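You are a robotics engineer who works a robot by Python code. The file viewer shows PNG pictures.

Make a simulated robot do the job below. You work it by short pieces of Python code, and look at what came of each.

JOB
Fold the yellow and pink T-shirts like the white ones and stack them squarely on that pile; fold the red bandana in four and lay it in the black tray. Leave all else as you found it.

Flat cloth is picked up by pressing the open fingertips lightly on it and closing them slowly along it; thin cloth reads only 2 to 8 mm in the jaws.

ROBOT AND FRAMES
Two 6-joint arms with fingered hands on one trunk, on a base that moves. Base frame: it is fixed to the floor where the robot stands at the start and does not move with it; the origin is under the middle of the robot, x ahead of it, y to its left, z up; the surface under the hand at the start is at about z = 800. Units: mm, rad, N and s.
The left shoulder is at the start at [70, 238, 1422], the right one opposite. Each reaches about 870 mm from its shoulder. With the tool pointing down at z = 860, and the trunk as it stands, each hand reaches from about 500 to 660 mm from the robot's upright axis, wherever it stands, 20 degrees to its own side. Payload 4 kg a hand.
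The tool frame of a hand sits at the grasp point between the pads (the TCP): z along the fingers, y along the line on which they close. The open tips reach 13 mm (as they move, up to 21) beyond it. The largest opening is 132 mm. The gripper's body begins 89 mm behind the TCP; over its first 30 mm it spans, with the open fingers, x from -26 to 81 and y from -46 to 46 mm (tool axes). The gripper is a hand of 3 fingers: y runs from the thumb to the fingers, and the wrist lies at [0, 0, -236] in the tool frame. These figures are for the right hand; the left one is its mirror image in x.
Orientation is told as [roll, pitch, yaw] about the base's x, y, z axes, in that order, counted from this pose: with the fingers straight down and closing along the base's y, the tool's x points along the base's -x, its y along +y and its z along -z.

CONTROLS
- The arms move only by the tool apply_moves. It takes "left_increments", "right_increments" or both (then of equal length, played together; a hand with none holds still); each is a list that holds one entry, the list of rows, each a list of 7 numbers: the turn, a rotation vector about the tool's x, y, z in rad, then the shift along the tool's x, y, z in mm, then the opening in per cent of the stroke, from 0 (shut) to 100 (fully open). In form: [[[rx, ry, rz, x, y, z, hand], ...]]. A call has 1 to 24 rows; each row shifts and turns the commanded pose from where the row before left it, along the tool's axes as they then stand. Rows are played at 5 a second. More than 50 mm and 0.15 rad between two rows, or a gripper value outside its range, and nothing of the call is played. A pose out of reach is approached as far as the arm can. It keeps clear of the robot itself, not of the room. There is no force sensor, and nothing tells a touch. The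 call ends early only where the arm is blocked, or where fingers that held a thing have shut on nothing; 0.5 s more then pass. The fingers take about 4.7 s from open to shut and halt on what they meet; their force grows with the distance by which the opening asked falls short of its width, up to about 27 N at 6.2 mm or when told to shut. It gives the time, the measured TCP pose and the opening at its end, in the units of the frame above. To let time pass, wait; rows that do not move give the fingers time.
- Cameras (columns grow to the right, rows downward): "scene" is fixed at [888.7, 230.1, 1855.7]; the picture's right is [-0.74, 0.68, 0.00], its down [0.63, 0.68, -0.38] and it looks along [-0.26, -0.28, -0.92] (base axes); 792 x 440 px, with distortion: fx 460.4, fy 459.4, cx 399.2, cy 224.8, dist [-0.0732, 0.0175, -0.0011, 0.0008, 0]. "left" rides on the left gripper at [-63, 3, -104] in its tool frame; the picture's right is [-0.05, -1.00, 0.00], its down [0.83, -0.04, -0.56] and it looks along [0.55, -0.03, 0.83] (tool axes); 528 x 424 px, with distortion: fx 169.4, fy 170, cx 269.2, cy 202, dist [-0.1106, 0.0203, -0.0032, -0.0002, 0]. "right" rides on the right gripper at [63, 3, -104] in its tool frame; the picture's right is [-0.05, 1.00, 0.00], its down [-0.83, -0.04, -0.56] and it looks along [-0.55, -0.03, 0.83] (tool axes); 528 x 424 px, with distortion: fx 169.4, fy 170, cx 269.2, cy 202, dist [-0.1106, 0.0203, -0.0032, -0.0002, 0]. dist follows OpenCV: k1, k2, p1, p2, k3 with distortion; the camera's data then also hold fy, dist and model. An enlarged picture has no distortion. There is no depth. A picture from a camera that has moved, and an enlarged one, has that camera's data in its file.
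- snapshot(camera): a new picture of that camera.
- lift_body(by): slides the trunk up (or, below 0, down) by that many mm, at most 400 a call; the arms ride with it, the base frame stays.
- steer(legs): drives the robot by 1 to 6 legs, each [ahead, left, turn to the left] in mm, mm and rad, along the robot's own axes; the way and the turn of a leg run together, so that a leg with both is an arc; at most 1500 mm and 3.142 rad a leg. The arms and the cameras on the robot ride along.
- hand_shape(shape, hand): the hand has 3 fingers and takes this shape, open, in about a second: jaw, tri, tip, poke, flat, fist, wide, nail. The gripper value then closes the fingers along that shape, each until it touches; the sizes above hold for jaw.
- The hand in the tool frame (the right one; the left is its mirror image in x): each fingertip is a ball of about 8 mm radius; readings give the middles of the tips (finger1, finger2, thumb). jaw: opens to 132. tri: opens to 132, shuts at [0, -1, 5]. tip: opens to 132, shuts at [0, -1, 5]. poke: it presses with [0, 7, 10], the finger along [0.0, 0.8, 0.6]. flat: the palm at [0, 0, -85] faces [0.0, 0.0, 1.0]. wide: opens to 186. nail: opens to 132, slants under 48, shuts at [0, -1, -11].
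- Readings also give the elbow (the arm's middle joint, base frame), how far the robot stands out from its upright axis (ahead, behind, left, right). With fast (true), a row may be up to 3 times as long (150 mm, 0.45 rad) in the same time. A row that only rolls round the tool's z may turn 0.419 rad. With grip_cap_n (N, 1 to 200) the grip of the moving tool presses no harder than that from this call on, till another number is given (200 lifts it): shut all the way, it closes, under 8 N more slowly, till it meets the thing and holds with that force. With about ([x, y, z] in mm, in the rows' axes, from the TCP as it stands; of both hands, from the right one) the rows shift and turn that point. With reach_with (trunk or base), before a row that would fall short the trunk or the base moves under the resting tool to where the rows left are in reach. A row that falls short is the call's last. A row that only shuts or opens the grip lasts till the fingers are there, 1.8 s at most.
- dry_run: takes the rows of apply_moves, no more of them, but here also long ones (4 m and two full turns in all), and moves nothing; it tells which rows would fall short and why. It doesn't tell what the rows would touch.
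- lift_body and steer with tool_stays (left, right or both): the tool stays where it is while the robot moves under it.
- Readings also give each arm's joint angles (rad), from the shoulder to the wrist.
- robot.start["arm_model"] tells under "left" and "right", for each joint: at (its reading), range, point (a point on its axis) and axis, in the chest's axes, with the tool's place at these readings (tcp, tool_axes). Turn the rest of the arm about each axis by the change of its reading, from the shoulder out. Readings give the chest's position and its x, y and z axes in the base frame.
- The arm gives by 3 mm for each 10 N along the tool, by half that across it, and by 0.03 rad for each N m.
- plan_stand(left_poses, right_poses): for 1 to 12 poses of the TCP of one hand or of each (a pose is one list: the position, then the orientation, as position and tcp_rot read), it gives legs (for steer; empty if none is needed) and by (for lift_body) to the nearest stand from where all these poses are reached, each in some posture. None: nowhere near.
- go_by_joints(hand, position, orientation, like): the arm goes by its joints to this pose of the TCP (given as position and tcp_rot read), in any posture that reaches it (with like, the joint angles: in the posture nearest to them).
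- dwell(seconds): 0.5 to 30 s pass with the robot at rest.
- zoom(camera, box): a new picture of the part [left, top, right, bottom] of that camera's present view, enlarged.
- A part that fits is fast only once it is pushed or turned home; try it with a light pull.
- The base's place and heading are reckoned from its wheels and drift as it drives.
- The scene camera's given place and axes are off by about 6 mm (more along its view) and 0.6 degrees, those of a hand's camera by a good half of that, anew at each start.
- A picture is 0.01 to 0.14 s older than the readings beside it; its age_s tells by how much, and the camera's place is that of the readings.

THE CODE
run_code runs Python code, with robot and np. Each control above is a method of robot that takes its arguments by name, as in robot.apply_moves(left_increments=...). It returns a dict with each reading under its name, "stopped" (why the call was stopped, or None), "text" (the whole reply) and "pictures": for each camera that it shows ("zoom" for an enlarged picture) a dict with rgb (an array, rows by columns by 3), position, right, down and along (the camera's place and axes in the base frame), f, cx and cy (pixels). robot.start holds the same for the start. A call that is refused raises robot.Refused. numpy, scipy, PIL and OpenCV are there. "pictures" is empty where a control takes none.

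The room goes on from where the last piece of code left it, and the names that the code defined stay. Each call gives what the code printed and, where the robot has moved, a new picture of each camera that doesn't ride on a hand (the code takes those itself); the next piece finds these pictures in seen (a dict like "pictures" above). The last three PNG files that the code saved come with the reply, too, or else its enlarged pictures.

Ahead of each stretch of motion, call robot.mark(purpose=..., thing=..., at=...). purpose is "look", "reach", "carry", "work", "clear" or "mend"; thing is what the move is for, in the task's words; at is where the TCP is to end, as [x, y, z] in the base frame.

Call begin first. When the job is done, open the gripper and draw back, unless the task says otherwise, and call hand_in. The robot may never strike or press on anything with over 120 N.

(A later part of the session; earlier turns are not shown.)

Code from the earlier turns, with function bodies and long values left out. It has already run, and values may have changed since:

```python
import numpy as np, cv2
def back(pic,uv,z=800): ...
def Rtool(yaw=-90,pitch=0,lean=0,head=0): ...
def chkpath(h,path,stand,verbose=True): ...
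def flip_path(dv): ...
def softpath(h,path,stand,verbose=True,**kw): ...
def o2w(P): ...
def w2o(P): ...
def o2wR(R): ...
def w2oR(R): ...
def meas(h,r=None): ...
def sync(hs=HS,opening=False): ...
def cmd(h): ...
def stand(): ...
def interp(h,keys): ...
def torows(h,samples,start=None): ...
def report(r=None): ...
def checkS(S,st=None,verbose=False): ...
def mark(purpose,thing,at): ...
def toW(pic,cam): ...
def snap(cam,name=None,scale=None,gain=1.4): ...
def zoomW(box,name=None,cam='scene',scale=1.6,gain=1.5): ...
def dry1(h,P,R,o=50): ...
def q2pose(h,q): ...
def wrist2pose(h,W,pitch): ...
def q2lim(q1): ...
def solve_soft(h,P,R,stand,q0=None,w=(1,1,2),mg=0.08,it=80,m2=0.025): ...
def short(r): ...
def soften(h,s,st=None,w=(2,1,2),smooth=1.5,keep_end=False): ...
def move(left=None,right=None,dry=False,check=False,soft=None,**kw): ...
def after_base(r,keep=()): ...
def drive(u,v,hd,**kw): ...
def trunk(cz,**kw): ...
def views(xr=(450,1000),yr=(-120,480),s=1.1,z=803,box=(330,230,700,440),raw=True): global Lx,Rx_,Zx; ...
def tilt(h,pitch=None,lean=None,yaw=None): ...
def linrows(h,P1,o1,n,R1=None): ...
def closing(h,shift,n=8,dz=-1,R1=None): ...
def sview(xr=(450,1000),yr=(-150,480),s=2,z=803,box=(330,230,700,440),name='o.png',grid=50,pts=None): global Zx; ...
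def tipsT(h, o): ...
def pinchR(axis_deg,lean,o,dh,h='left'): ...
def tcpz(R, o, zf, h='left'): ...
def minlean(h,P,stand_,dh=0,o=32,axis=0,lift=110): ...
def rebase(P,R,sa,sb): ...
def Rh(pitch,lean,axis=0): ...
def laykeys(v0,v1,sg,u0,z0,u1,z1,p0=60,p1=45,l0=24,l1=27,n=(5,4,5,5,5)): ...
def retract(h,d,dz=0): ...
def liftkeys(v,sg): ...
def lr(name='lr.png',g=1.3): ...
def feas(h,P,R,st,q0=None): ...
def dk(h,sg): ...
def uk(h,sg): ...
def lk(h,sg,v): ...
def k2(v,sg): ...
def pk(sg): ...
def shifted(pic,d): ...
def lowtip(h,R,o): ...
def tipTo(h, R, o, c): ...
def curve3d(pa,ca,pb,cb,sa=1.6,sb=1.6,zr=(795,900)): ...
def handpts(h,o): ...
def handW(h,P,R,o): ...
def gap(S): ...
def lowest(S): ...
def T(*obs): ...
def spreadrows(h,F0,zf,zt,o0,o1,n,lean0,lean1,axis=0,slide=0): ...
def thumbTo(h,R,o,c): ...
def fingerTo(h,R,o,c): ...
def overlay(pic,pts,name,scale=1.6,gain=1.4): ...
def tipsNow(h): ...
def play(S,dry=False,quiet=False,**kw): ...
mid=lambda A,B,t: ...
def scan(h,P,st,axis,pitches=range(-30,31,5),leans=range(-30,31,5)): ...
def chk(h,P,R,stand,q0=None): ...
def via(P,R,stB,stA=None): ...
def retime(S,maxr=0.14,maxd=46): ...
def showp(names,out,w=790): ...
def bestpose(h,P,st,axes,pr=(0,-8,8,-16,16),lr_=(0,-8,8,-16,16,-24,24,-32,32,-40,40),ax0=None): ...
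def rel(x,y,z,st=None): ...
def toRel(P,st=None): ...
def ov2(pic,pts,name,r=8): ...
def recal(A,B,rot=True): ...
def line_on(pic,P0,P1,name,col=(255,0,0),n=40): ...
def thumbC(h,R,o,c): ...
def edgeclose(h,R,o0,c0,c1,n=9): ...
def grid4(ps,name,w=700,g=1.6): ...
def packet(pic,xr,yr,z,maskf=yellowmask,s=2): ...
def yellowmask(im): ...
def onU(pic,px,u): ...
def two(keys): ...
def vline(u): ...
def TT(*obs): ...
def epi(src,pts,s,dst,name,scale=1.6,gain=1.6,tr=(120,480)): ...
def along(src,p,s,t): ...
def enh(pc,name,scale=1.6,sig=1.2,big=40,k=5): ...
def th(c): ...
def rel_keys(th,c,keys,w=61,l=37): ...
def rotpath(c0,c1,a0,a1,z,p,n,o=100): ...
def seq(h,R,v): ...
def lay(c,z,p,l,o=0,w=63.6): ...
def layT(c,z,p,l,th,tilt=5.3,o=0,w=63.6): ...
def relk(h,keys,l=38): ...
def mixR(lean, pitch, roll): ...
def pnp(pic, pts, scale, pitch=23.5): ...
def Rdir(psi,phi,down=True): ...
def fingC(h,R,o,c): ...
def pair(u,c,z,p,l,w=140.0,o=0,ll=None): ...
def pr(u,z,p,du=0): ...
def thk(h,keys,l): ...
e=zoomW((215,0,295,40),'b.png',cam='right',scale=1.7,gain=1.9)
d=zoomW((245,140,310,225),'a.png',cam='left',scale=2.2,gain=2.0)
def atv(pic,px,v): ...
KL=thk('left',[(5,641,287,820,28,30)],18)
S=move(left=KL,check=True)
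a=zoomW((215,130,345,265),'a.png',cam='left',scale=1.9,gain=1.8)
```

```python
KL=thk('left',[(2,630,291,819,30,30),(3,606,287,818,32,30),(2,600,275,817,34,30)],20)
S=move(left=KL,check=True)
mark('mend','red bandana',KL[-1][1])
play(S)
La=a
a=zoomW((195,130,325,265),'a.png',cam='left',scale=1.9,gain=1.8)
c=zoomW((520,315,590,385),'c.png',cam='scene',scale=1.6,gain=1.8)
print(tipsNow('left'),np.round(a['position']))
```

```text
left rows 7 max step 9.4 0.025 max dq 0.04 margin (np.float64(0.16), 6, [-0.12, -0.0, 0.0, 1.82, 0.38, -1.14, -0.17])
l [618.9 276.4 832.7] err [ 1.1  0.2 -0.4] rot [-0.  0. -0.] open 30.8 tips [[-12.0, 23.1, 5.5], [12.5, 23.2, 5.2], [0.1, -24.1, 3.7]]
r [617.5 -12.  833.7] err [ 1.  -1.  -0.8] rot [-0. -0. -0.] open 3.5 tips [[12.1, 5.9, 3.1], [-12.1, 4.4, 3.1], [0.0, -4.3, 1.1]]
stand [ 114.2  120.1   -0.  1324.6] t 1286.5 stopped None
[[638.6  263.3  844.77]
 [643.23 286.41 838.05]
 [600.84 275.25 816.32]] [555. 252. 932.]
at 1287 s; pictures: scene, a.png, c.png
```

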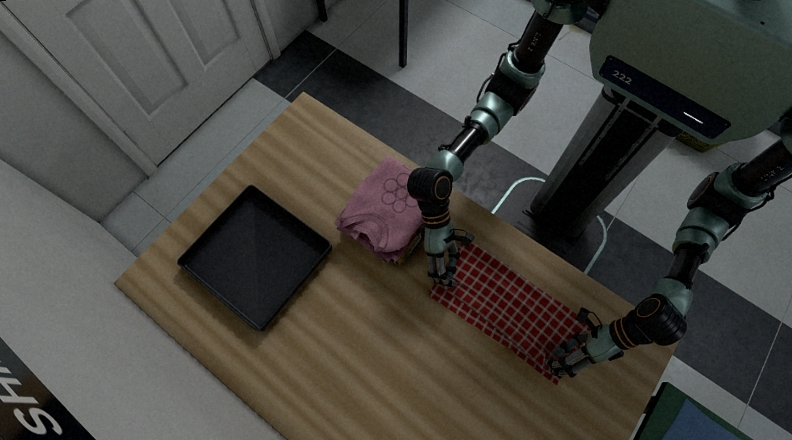

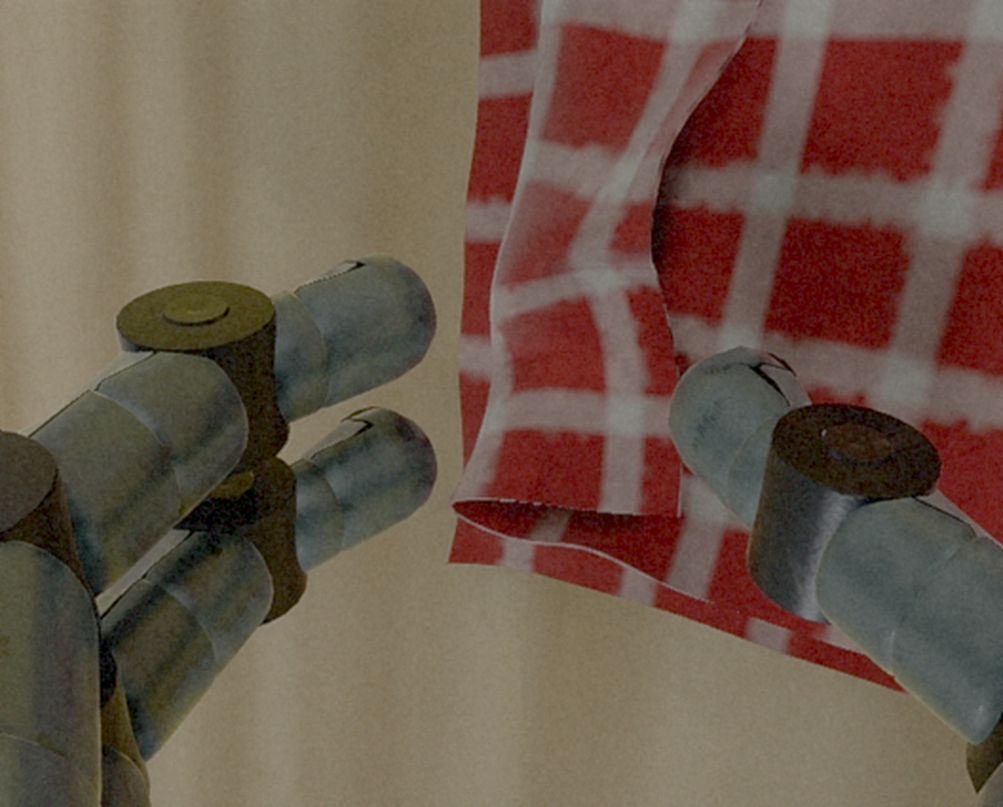

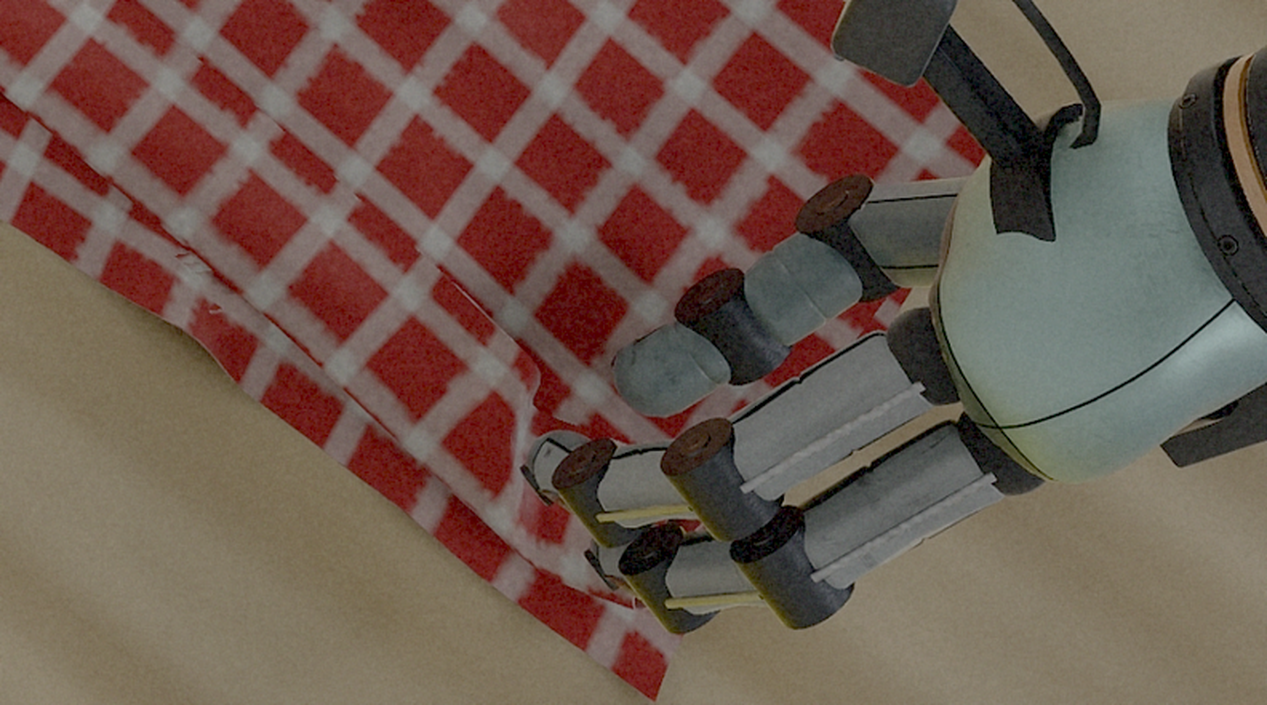

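```python
import inspect
views(xr=(400,760),yr=(-80,340),s=1.6,z=805,box=(410,210,650,400))
report()
```

```text
l [618.9 276.4 832.7] err [ 1.1  0.2 -0.4] rot [-0.  0. -0.] open 30.8 tips [[-12.0, 23.1, 5.5], [12.5, 23.2, 5.2], [0.1, -24.1, 3.7]]
r [617.5 -12.  833.7] err [ 1.  -1.  -0.8] rot [-0. -0. -0.] open 3.5 tips [[12.1, 5.9, 3.1], [-12.1, 4.4, 3.1], [0.0, -4.3, 1.1]]
stand [ 114.2  120.1   -0.  1324.6] t 1286.5 stopped None
at 1291 s; pictures: l.png, z1.png, o.png
```

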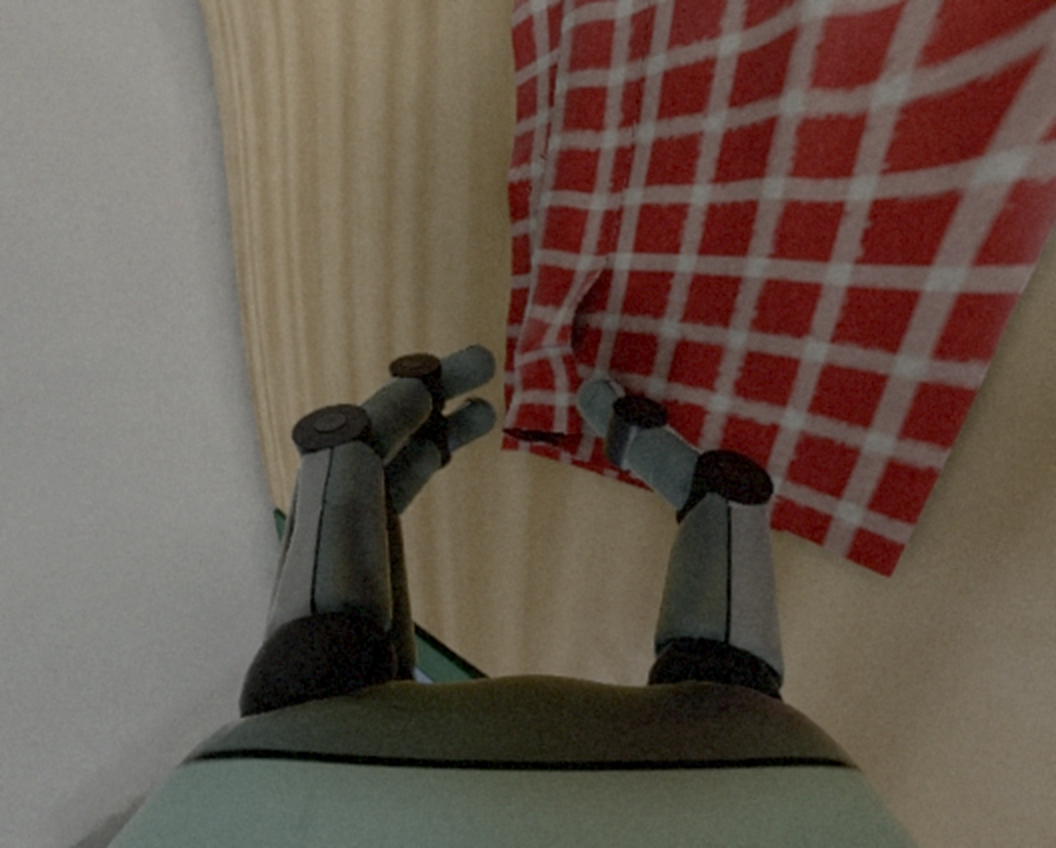

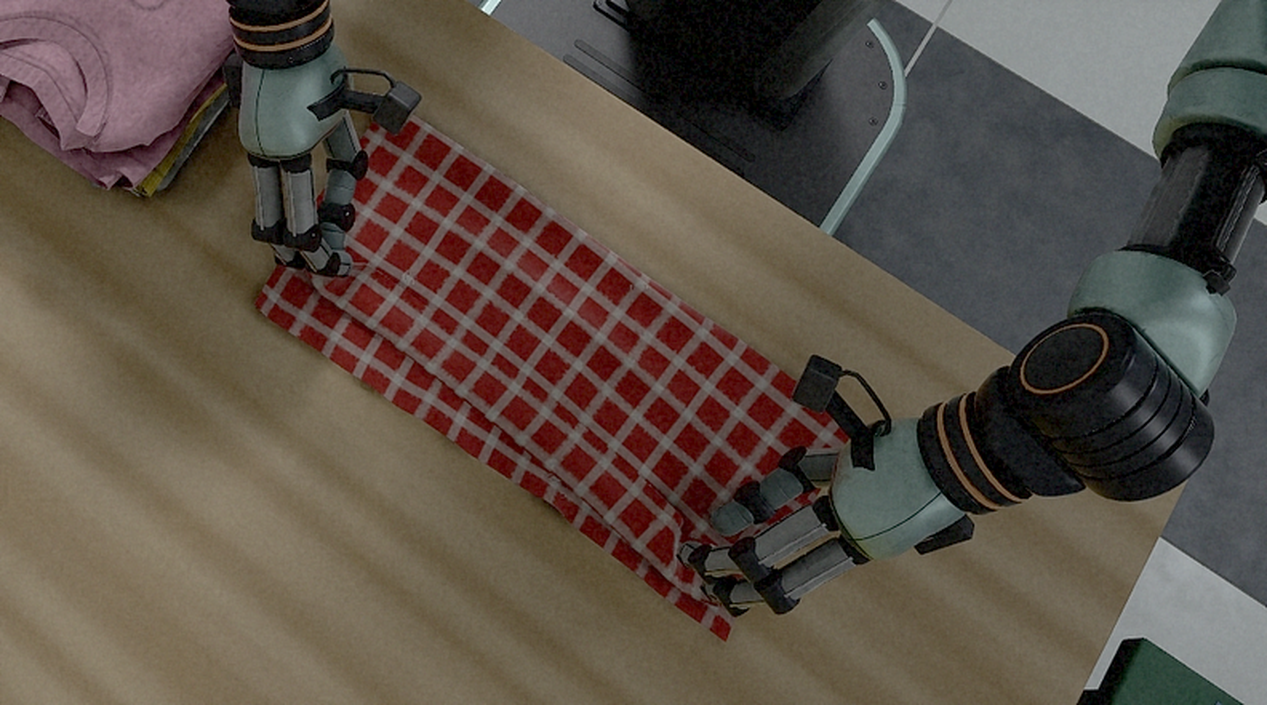

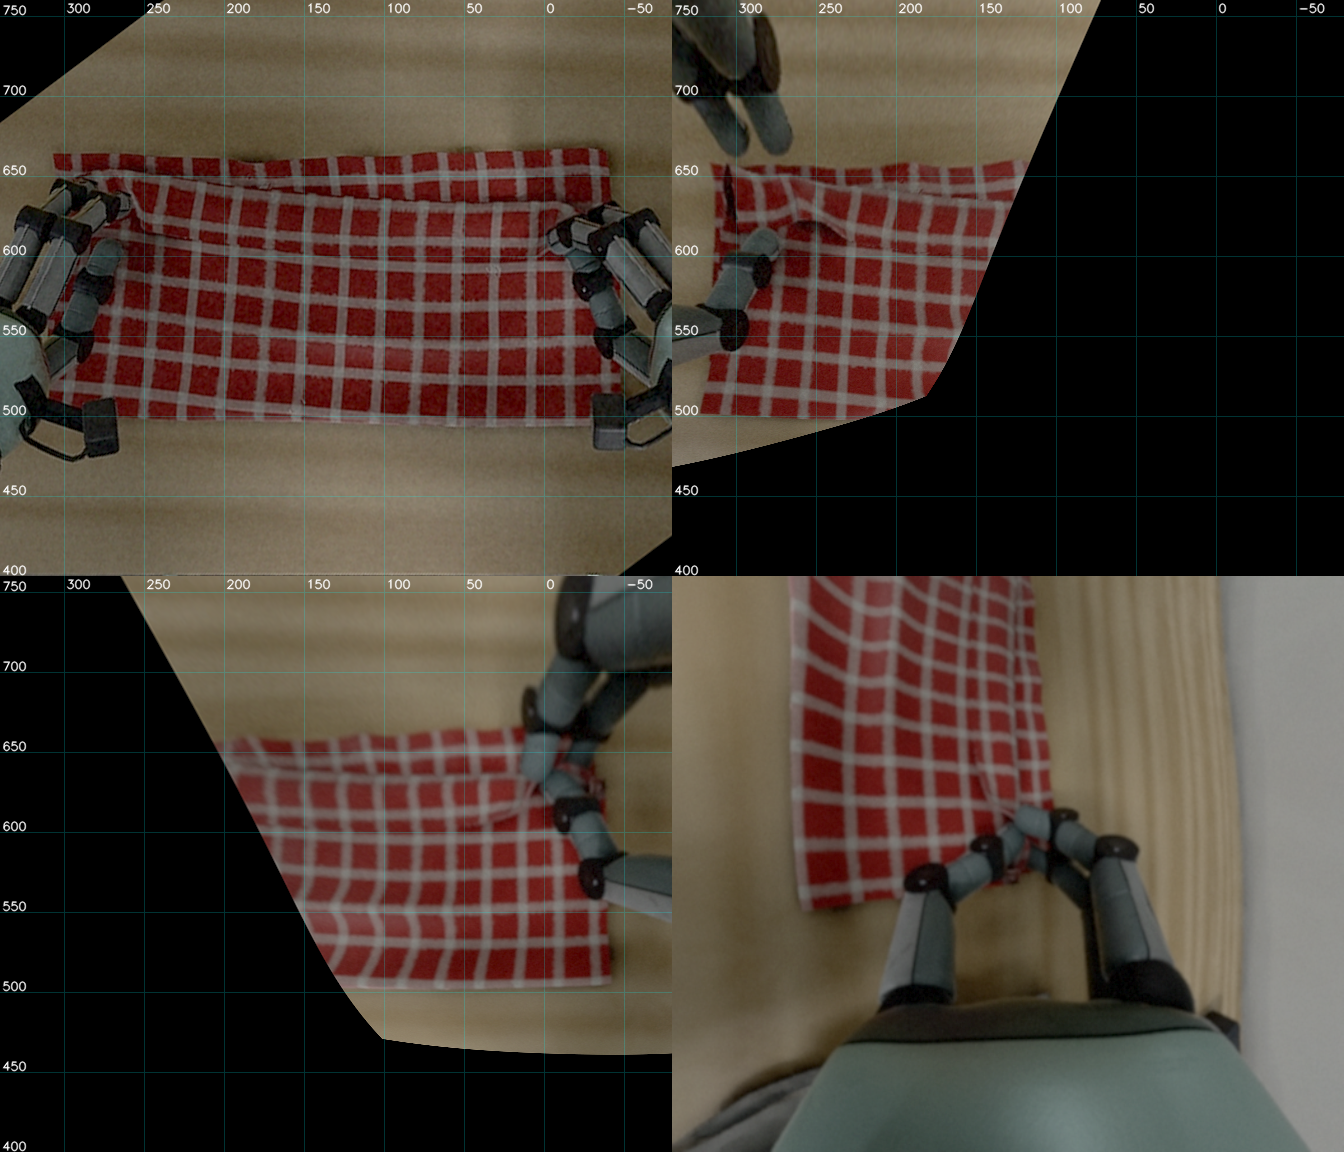

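```python
a=zoomW((220,110,340,240),'za.png','left',gain=1.5)
b=zoomW((590,330,650,390),'zb.png')
print(tipsNow('left'))
```

```text
[[638.6  263.3  844.77]
 [643.23 286.41 838.05]
 [600.84 275.25 816.32]]
at 1293 s; pictures: za.png, zb.png
```

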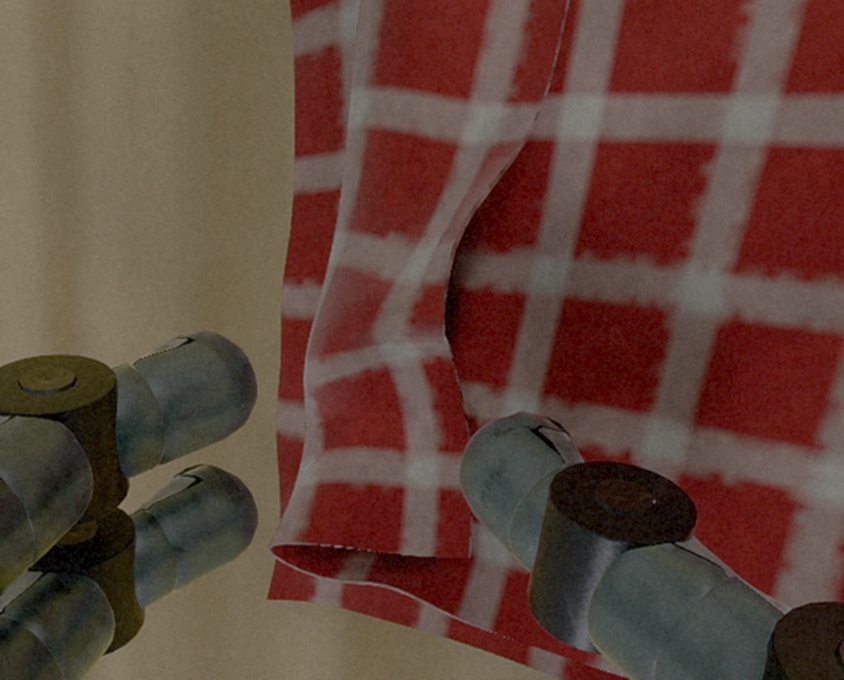

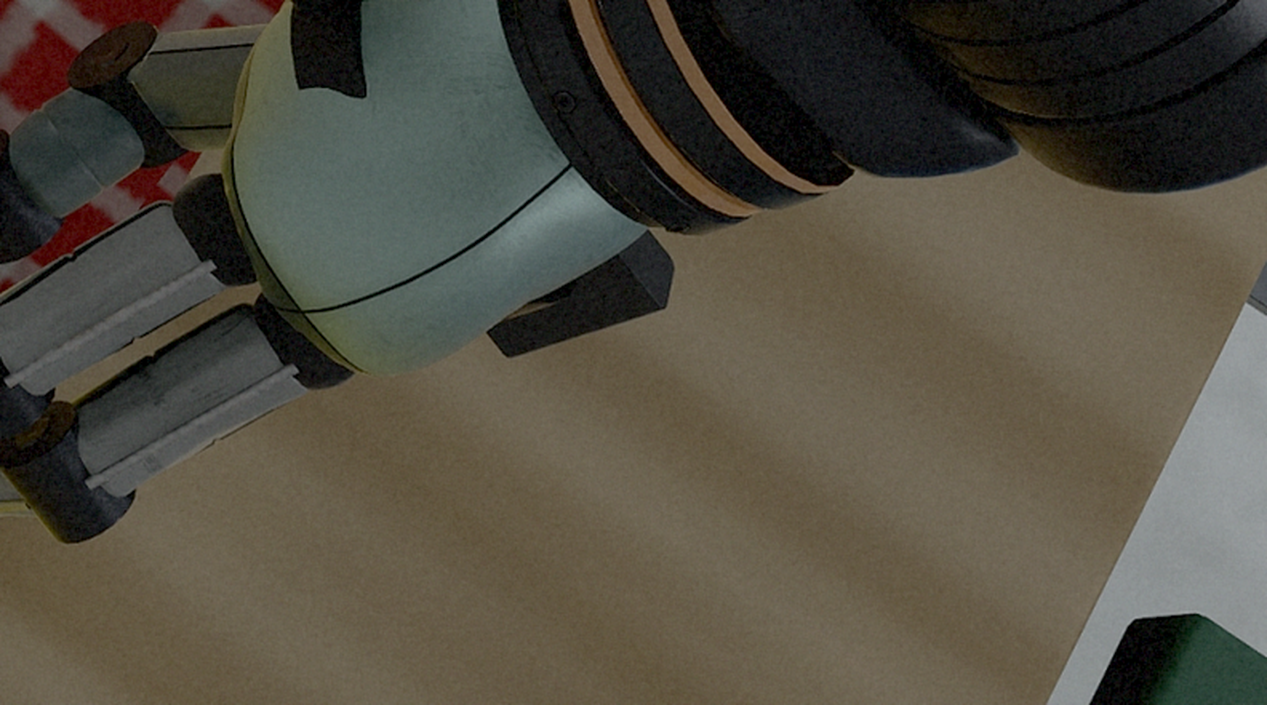

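```python
b=zoomW((512,290,566,335),'zb.png',gain=1.6)
for z in (810,816,822,828):
    print(z,[np.round(back(a,p,z)[0],1).tolist() for p in [(447,335),(465,235),(470,410),(470,555)]])
print(a['rgb'].shape,b['rgb'].shape)
```

```text
810 [[575.0, 284.9, 810.0], [574.4, 262.7, 810.0], [568.0, 300.8, 810.0], [563.0, 335.7, 810.0]]
816 [[574.1, 283.3, 816.0], [573.5, 262.2, 816.0], [567.4, 298.4, 816.0], [562.6, 331.7, 816.0]]
822 [[573.1, 281.7, 822.0], [572.6, 261.7, 822.0], [566.8, 296.1, 822.0], [562.3, 327.6, 822.0]]
828 [[572.2, 280.1, 828.0], [571.7, 261.2, 828.0], [566.2, 293.7, 828.0], [561.9, 323.5, 828.0]]
(425, 528, 3) (441, 792, 3)
at 1295 s; pictures: zb.png
```

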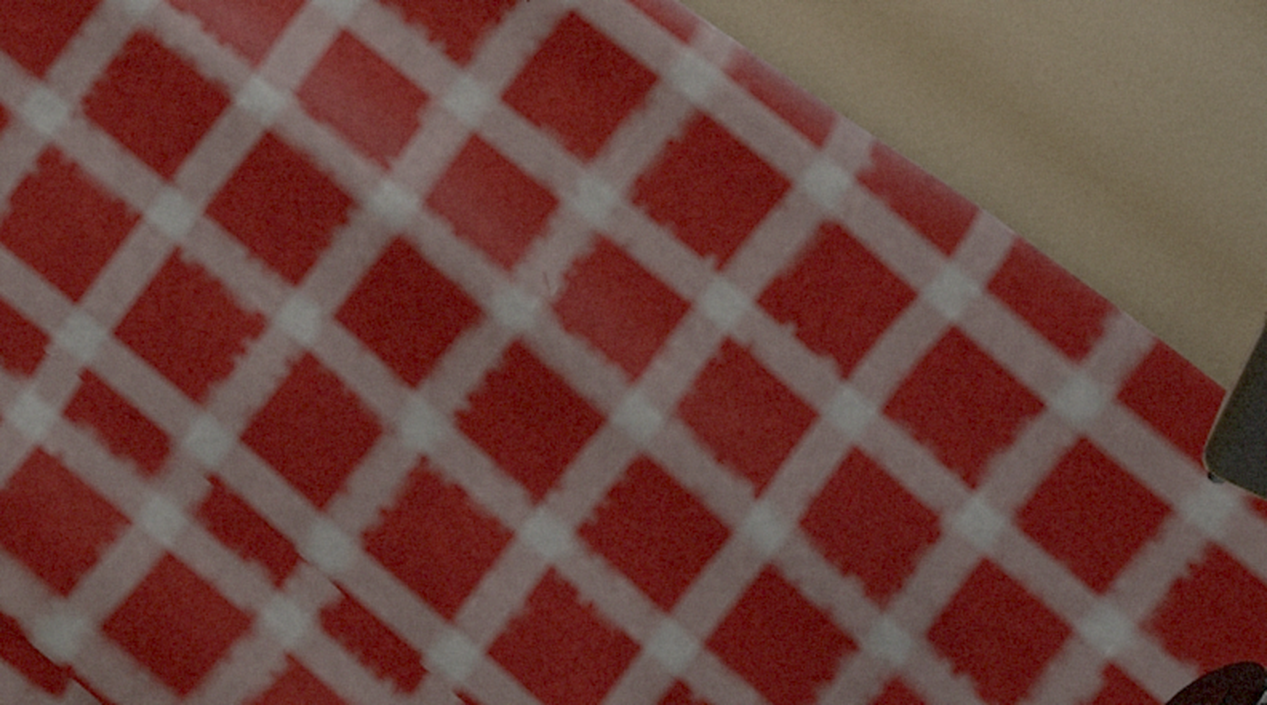

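```python
b=zoomW((548,325,604,375),'zb.png',gain=1.7)
for z in (810,816,822,828):
    print(z,[np.round(back(a,np.array(p)/1.6,z)[0],1).tolist() for p in [(447,335),(465,235),(470,410),(470,555)]])
```

```text
810 [[618.7, 260.7, 810.0], [616.9, 245.4, 810.0], [613.7, 272.0, 810.0], [611.7, 295.8, 810.0]]
816 [[615.6, 260.3, 816.0], [613.8, 245.7, 816.0], [610.9, 271.1, 816.0], [608.9, 293.6, 816.0]]
822 [[612.5, 259.9, 822.0], [610.8, 246.1, 822.0], [608.0, 270.1, 822.0], [606.2, 291.5, 822.0]]
828 [[609.4, 259.5, 828.0], [607.8, 246.5, 828.0], [605.2, 269.2, 828.0], [603.4, 289.4, 828.0]]
at 1298 s; pictures: zb.png
```

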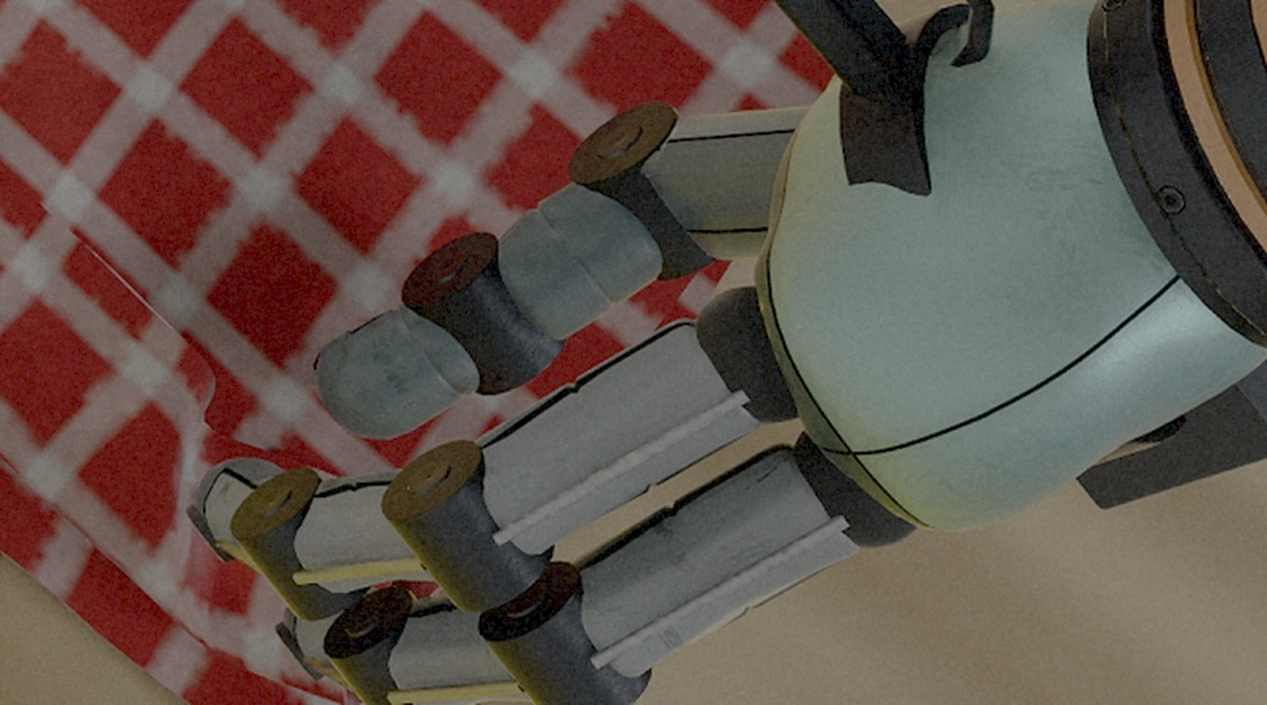

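```python
for z in (806,810,816,822,828):
    print(z,[np.round(back(b,np.array(p)/1.6,z)[0],1).tolist() for p in [(150,305),(213,380),(205,420),(260,447),(330,472),(375,380)]])
print(np.round(back(b,np.array((375,380))/1.6,816.3)[0],1), np.round(back(a,np.array((510,465))/1.6,816.3)[0],1))
```

```text
806 [[613.2, 236.9, 806.0], [617.5, 251.3, 806.0], [623.9, 253.4, 806.0], [622.2, 262.8, 806.0], [618.8, 273.9, 806.0], [601.5, 272.6, 806.0]]
810 [[614.4, 236.3, 810.0], [618.6, 250.6, 810.0], [625.0, 252.7, 810.0], [623.3, 262.0, 810.0], [619.9, 273.1, 810.0], [602.7, 271.8, 810.0]]
816 [[616.1, 235.3, 816.0], [620.3, 249.5, 816.0], [626.6, 251.6, 816.0], [625.0, 260.9, 816.0], [621.6, 271.9, 816.0], [604.5, 270.6, 816.0]]
822 [[617.9, 234.3, 822.0], [622.0, 248.4, 822.0], [628.3, 250.5, 822.0], [626.7, 259.7, 822.0], [623.3, 270.7, 822.0], [606.3, 269.4, 822.0]]
828 [[619.6, 233.3, 828.0], [623.8, 247.4, 828.0], [630.0, 249.4, 828.0], [628.3, 258.6, 828.0], [625.0, 269.5, 828.0], [608.1, 268.2, 828.0]]
[604.6 270.5 816.3] [603.5 278.4 816.3]
at 1298 s; pictures: none, as the robot has not moved
```

```python
mark('mend','red bandana: folded-back edge, corner A',thumbC('left',Rh(34,-20,0),30,(623,264,816)))
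K=thk('left',[(3,607,265,815.2,34,30),(4,623,264,815.8,34,30)],20)
S=move(left=K,check=True); print(lowest(S))
play(S)
Lx=snap('left','l.png')
a=zoomW((220,110,340,240),'za.png','left',gain=1.5)
b=zoomW((548,335,604,385),'zb.png',gain=1.7)
```

```text
left rows 7 max step 5.1 0.0 max dq 0.02 margin (np.float64(0.12), 2, [-0.09, -0.04, 0.0, 1.79, 0.35, -1.14, -0.18])
{'left': [808, 807, 806, 806, 807, 807, 807]}
l [641.3 266.1 831.4] err [ 0.5  0.9 -0.5] rot [-0.  0. -0.] open 30.8 tips [[-12.0, 23.1, 5.5], [12.5, 23.2, 5.2], [0.1, -24.1, 3.7]]
r [617.7 -11.8 833.7] err [ 1.2 -0.8 -0.8] rot [-0. -0. -0.] open 3.5 tips [[12.1, 5.9, 3.1], [-12.1, 4.4, 3.1], [0.0, -4.3, 1.1]]
stand [ 114.2  120.1   -0.  1324.6] t 1299.4 stopped None
at 1301 s; pictures: scene, l.png, za.png, zb.png
```

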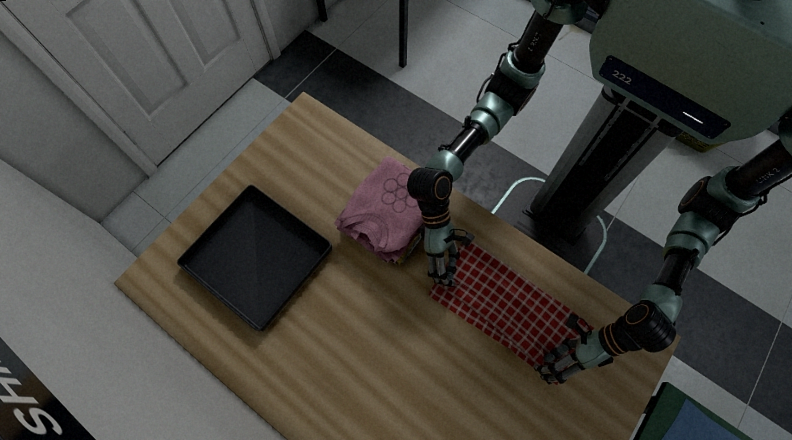

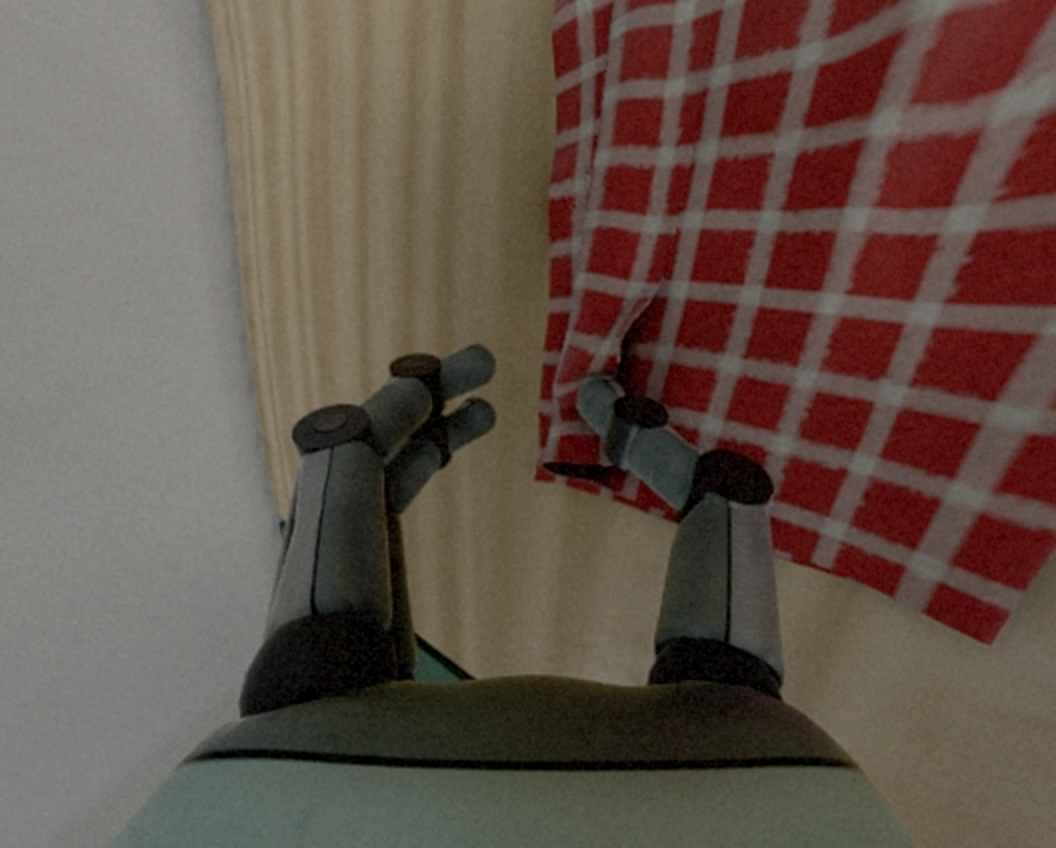

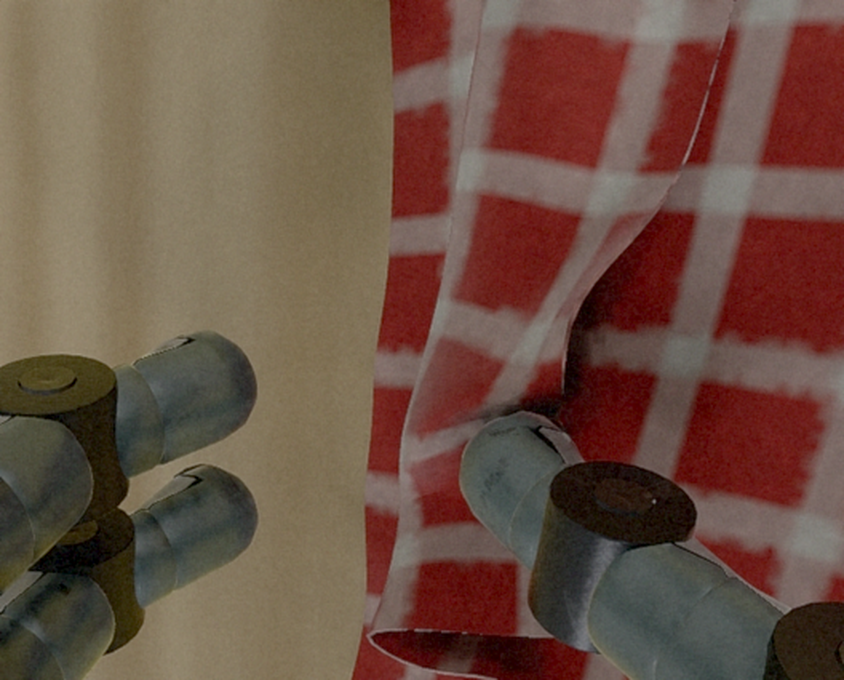

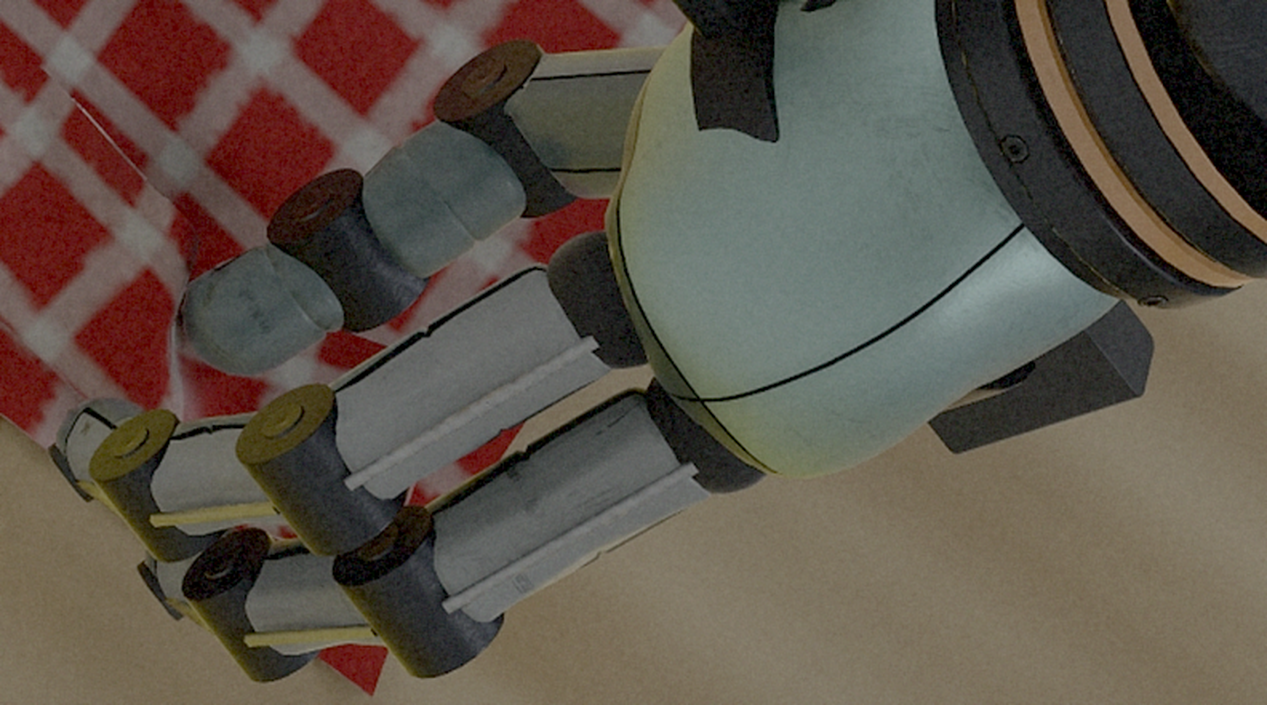

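```python
K=[(4,np.array([630,-14,848.]),Rh(12,34,0),0),(4,np.array([650,-16,846.]),Rh(-8,34,0),0),(3,np.array([658,-16,838.]),Rh(-20,34,0),0)]
S=move(right=K,soft=True,check=True); print(lowest(S))
mark('mend','red bandana: turn folded-back edge forward',K[-1][1])
play(S)
views(xr=(400,760),yr=(-80,340),s=1.6,z=805,box=(410,210,650,400),raw=False)
```

```text
right rows 11 max step 5.9 0.093 max dq 0.18 margin (np.float64(0.23), 4, [0.25, 0.07, 0.0, 1.47, 0.67, -1.6, 0.01])
{'right': [821, 826, 831, 832, 831, 829, 827, 826, 823, 819, 816]}
l [641.9 266.  831.5] err [ 1.1  0.8 -0.4] rot [-0.  0. -0.] open 30.8 tips [[-12.0, 23.1, 5.5], [12.5, 23.2, 5.2], [0.1, -24.1, 3.7]]
r [659.5 -15.7 837.6] err [ 1.5  0.3 -0.4] rot [ 0. -0. -0.] open 2.7 tips [[11.5, 6.7, 4.2], [-12.1, 4.4, 3.1], [0.0, -4.3, 1.1]]
stand [ 114.2  120.1   -0.  1324.6] t 1304.5 stopped None
at 1305 s; pictures: scene, z1.png, o.png
```

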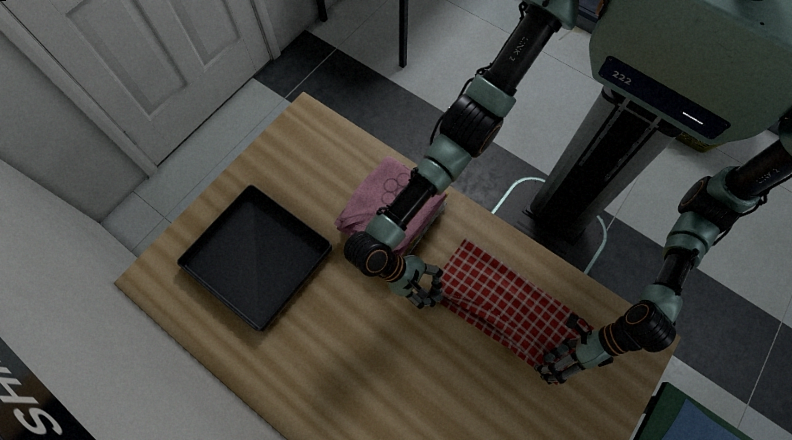

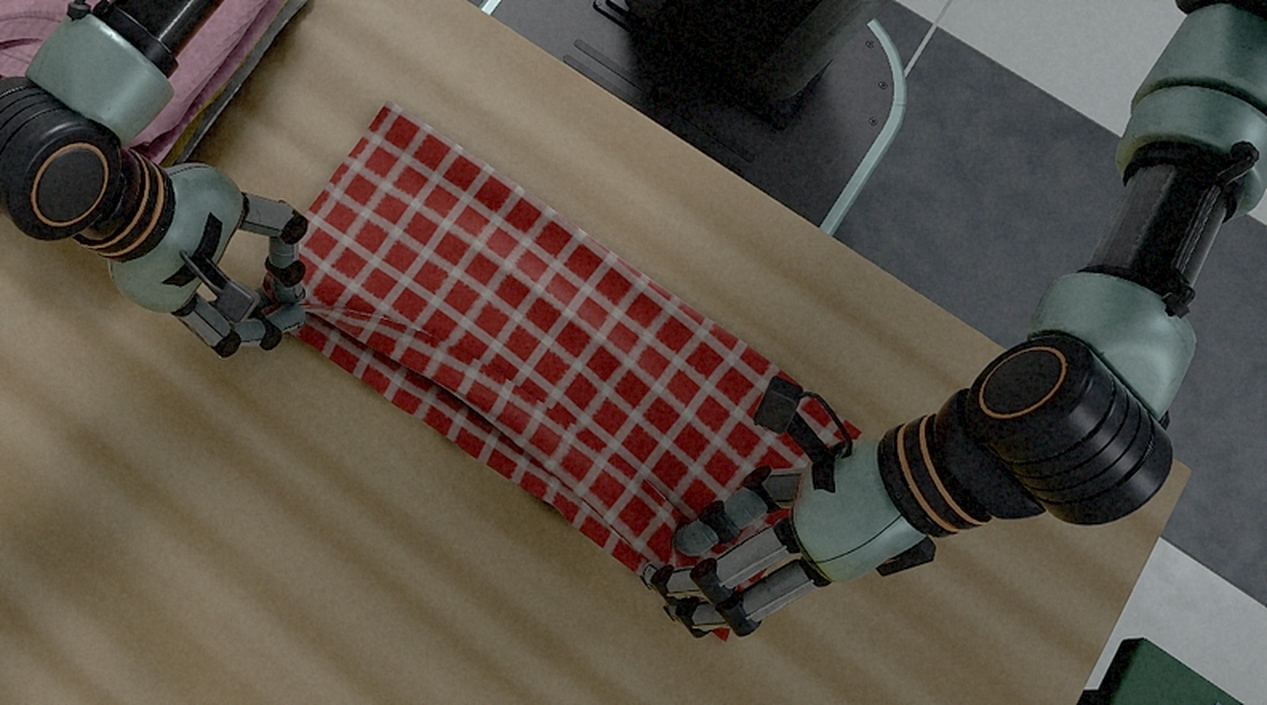

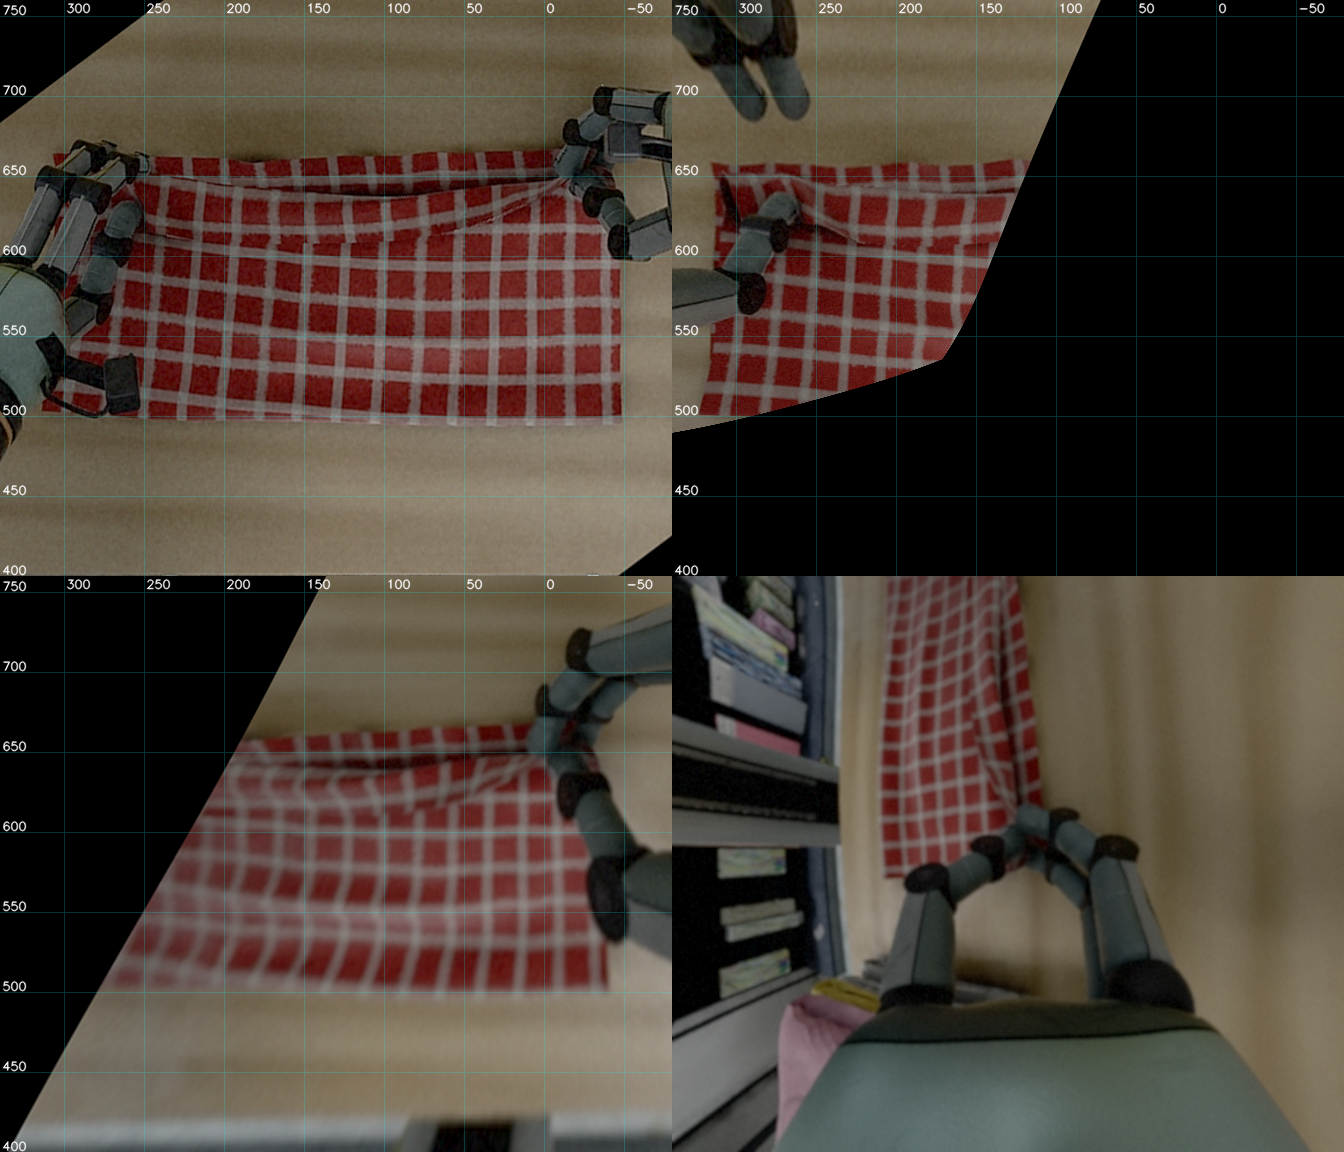

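```python
a=zoomW((215,40,335,210),'za.png','right',gain=1.5)
b=zoomW((455,255,545,335),'zb.png',gain=1.7)
print(a['position'],Lx['position'])
```

```text
[703.36 -21.4  951.5 ] [578.38 242.02 931.3 ]
at 1308 s; pictures: za.png, zb.png
```

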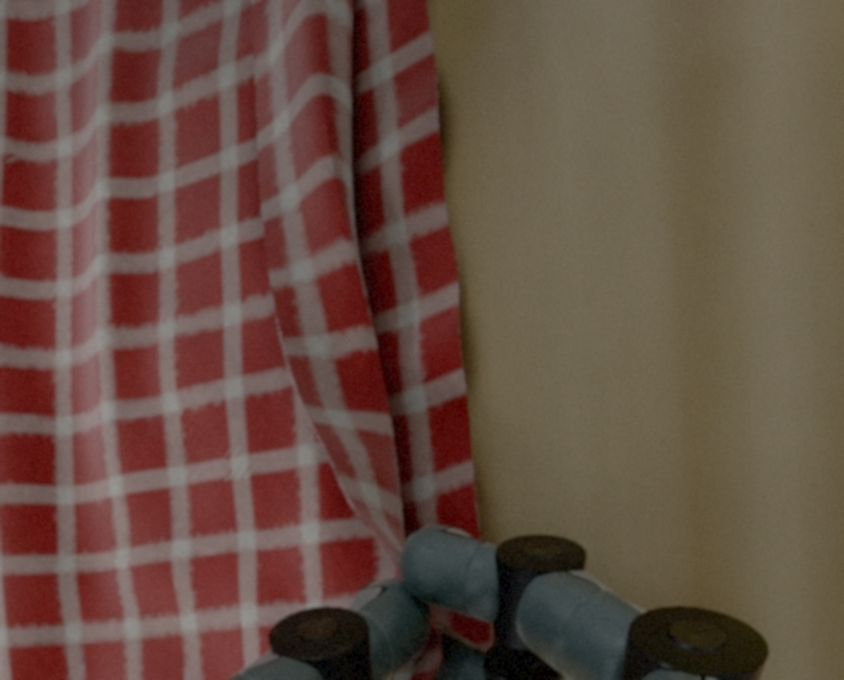

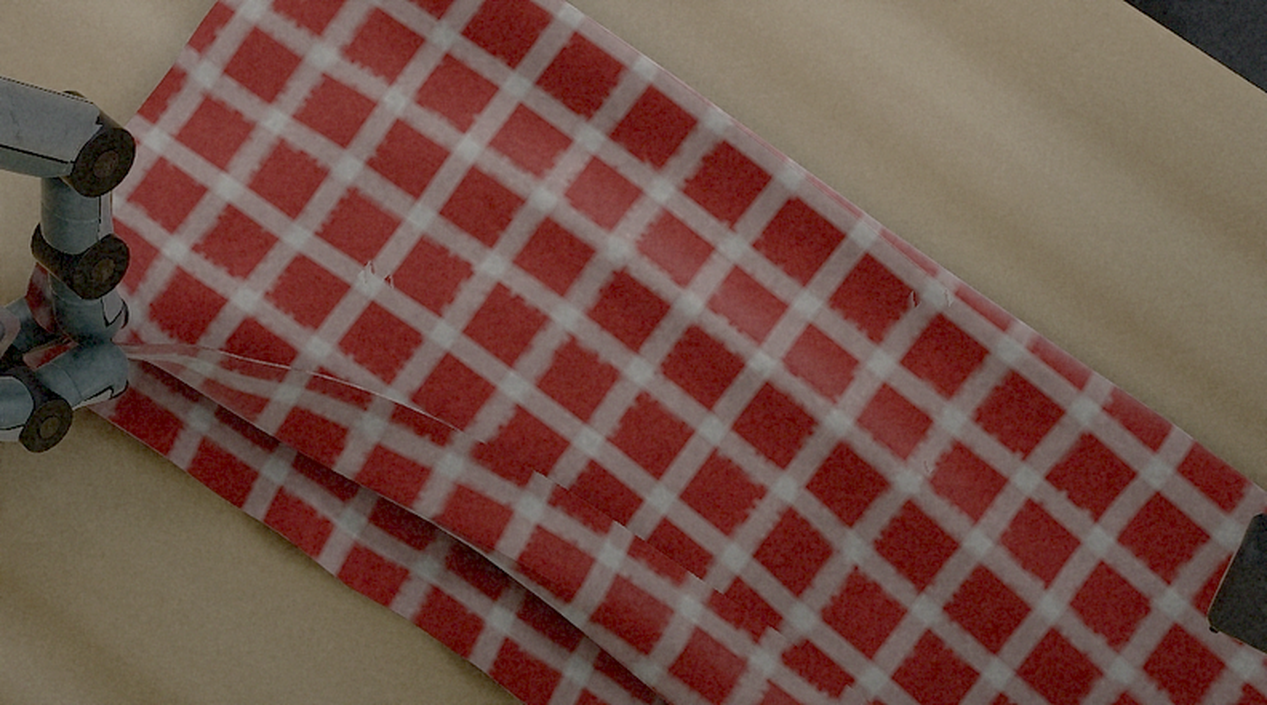

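```python
for pb,pa in zip([(213,350),(300,368),(385,398),(470,435),(548,478),(625,528)],[(352,487),(307,412),(284,347),(271,280),(263,212),(258,145)]):
    TT((b,pb,1.6),(a,pa,1.6))
print('stripe x on main layer'); TT((b,(375,280),1.6),(a,(238,465),1.6))
print(tipsNow('right'))
for v in (20,50,80):
    for l in (40,50,58):
        print(v,l,feas('left',thumbC('left',Rh(34,-l,0),30,(615,v,817)),Rh(34,-l,0),stand()))
```

```text
[647.  11. 839.] [[-1.0, 9.9], [-10.7, 6.6]]
[635.  31. 833.] [[-0.7, 7.8], [-7.8, 4.9]]
[625.  53. 824.] [[-0.7, 5.8], [-5.4, 3.3]]
[617.  76. 815.] [[-0.8, 5.1], [-4.6, 2.6]]
[613.  98. 810.] [[-0.8, 4.4], [-3.9, 2.1]]
[610. 122. 805.] [[-0.6, 2.7], [-2.4, 1.2]]
stripe x on main layer
[593.  34. 801.] [[1.4, 8.5], [-5.5, 5.6]]
[[666.83  -3.81 838.12]
 [660.46 -23.97 827.32]
 [655.15 -15.05 838.2 ]]
20 40 False
20 50 False
20 58 False
50 40 False
50 50 False
50 58 False
80 40 False
80 50 False
80 58 False
at 1308 s; pictures: none, as the robot has not moved
```

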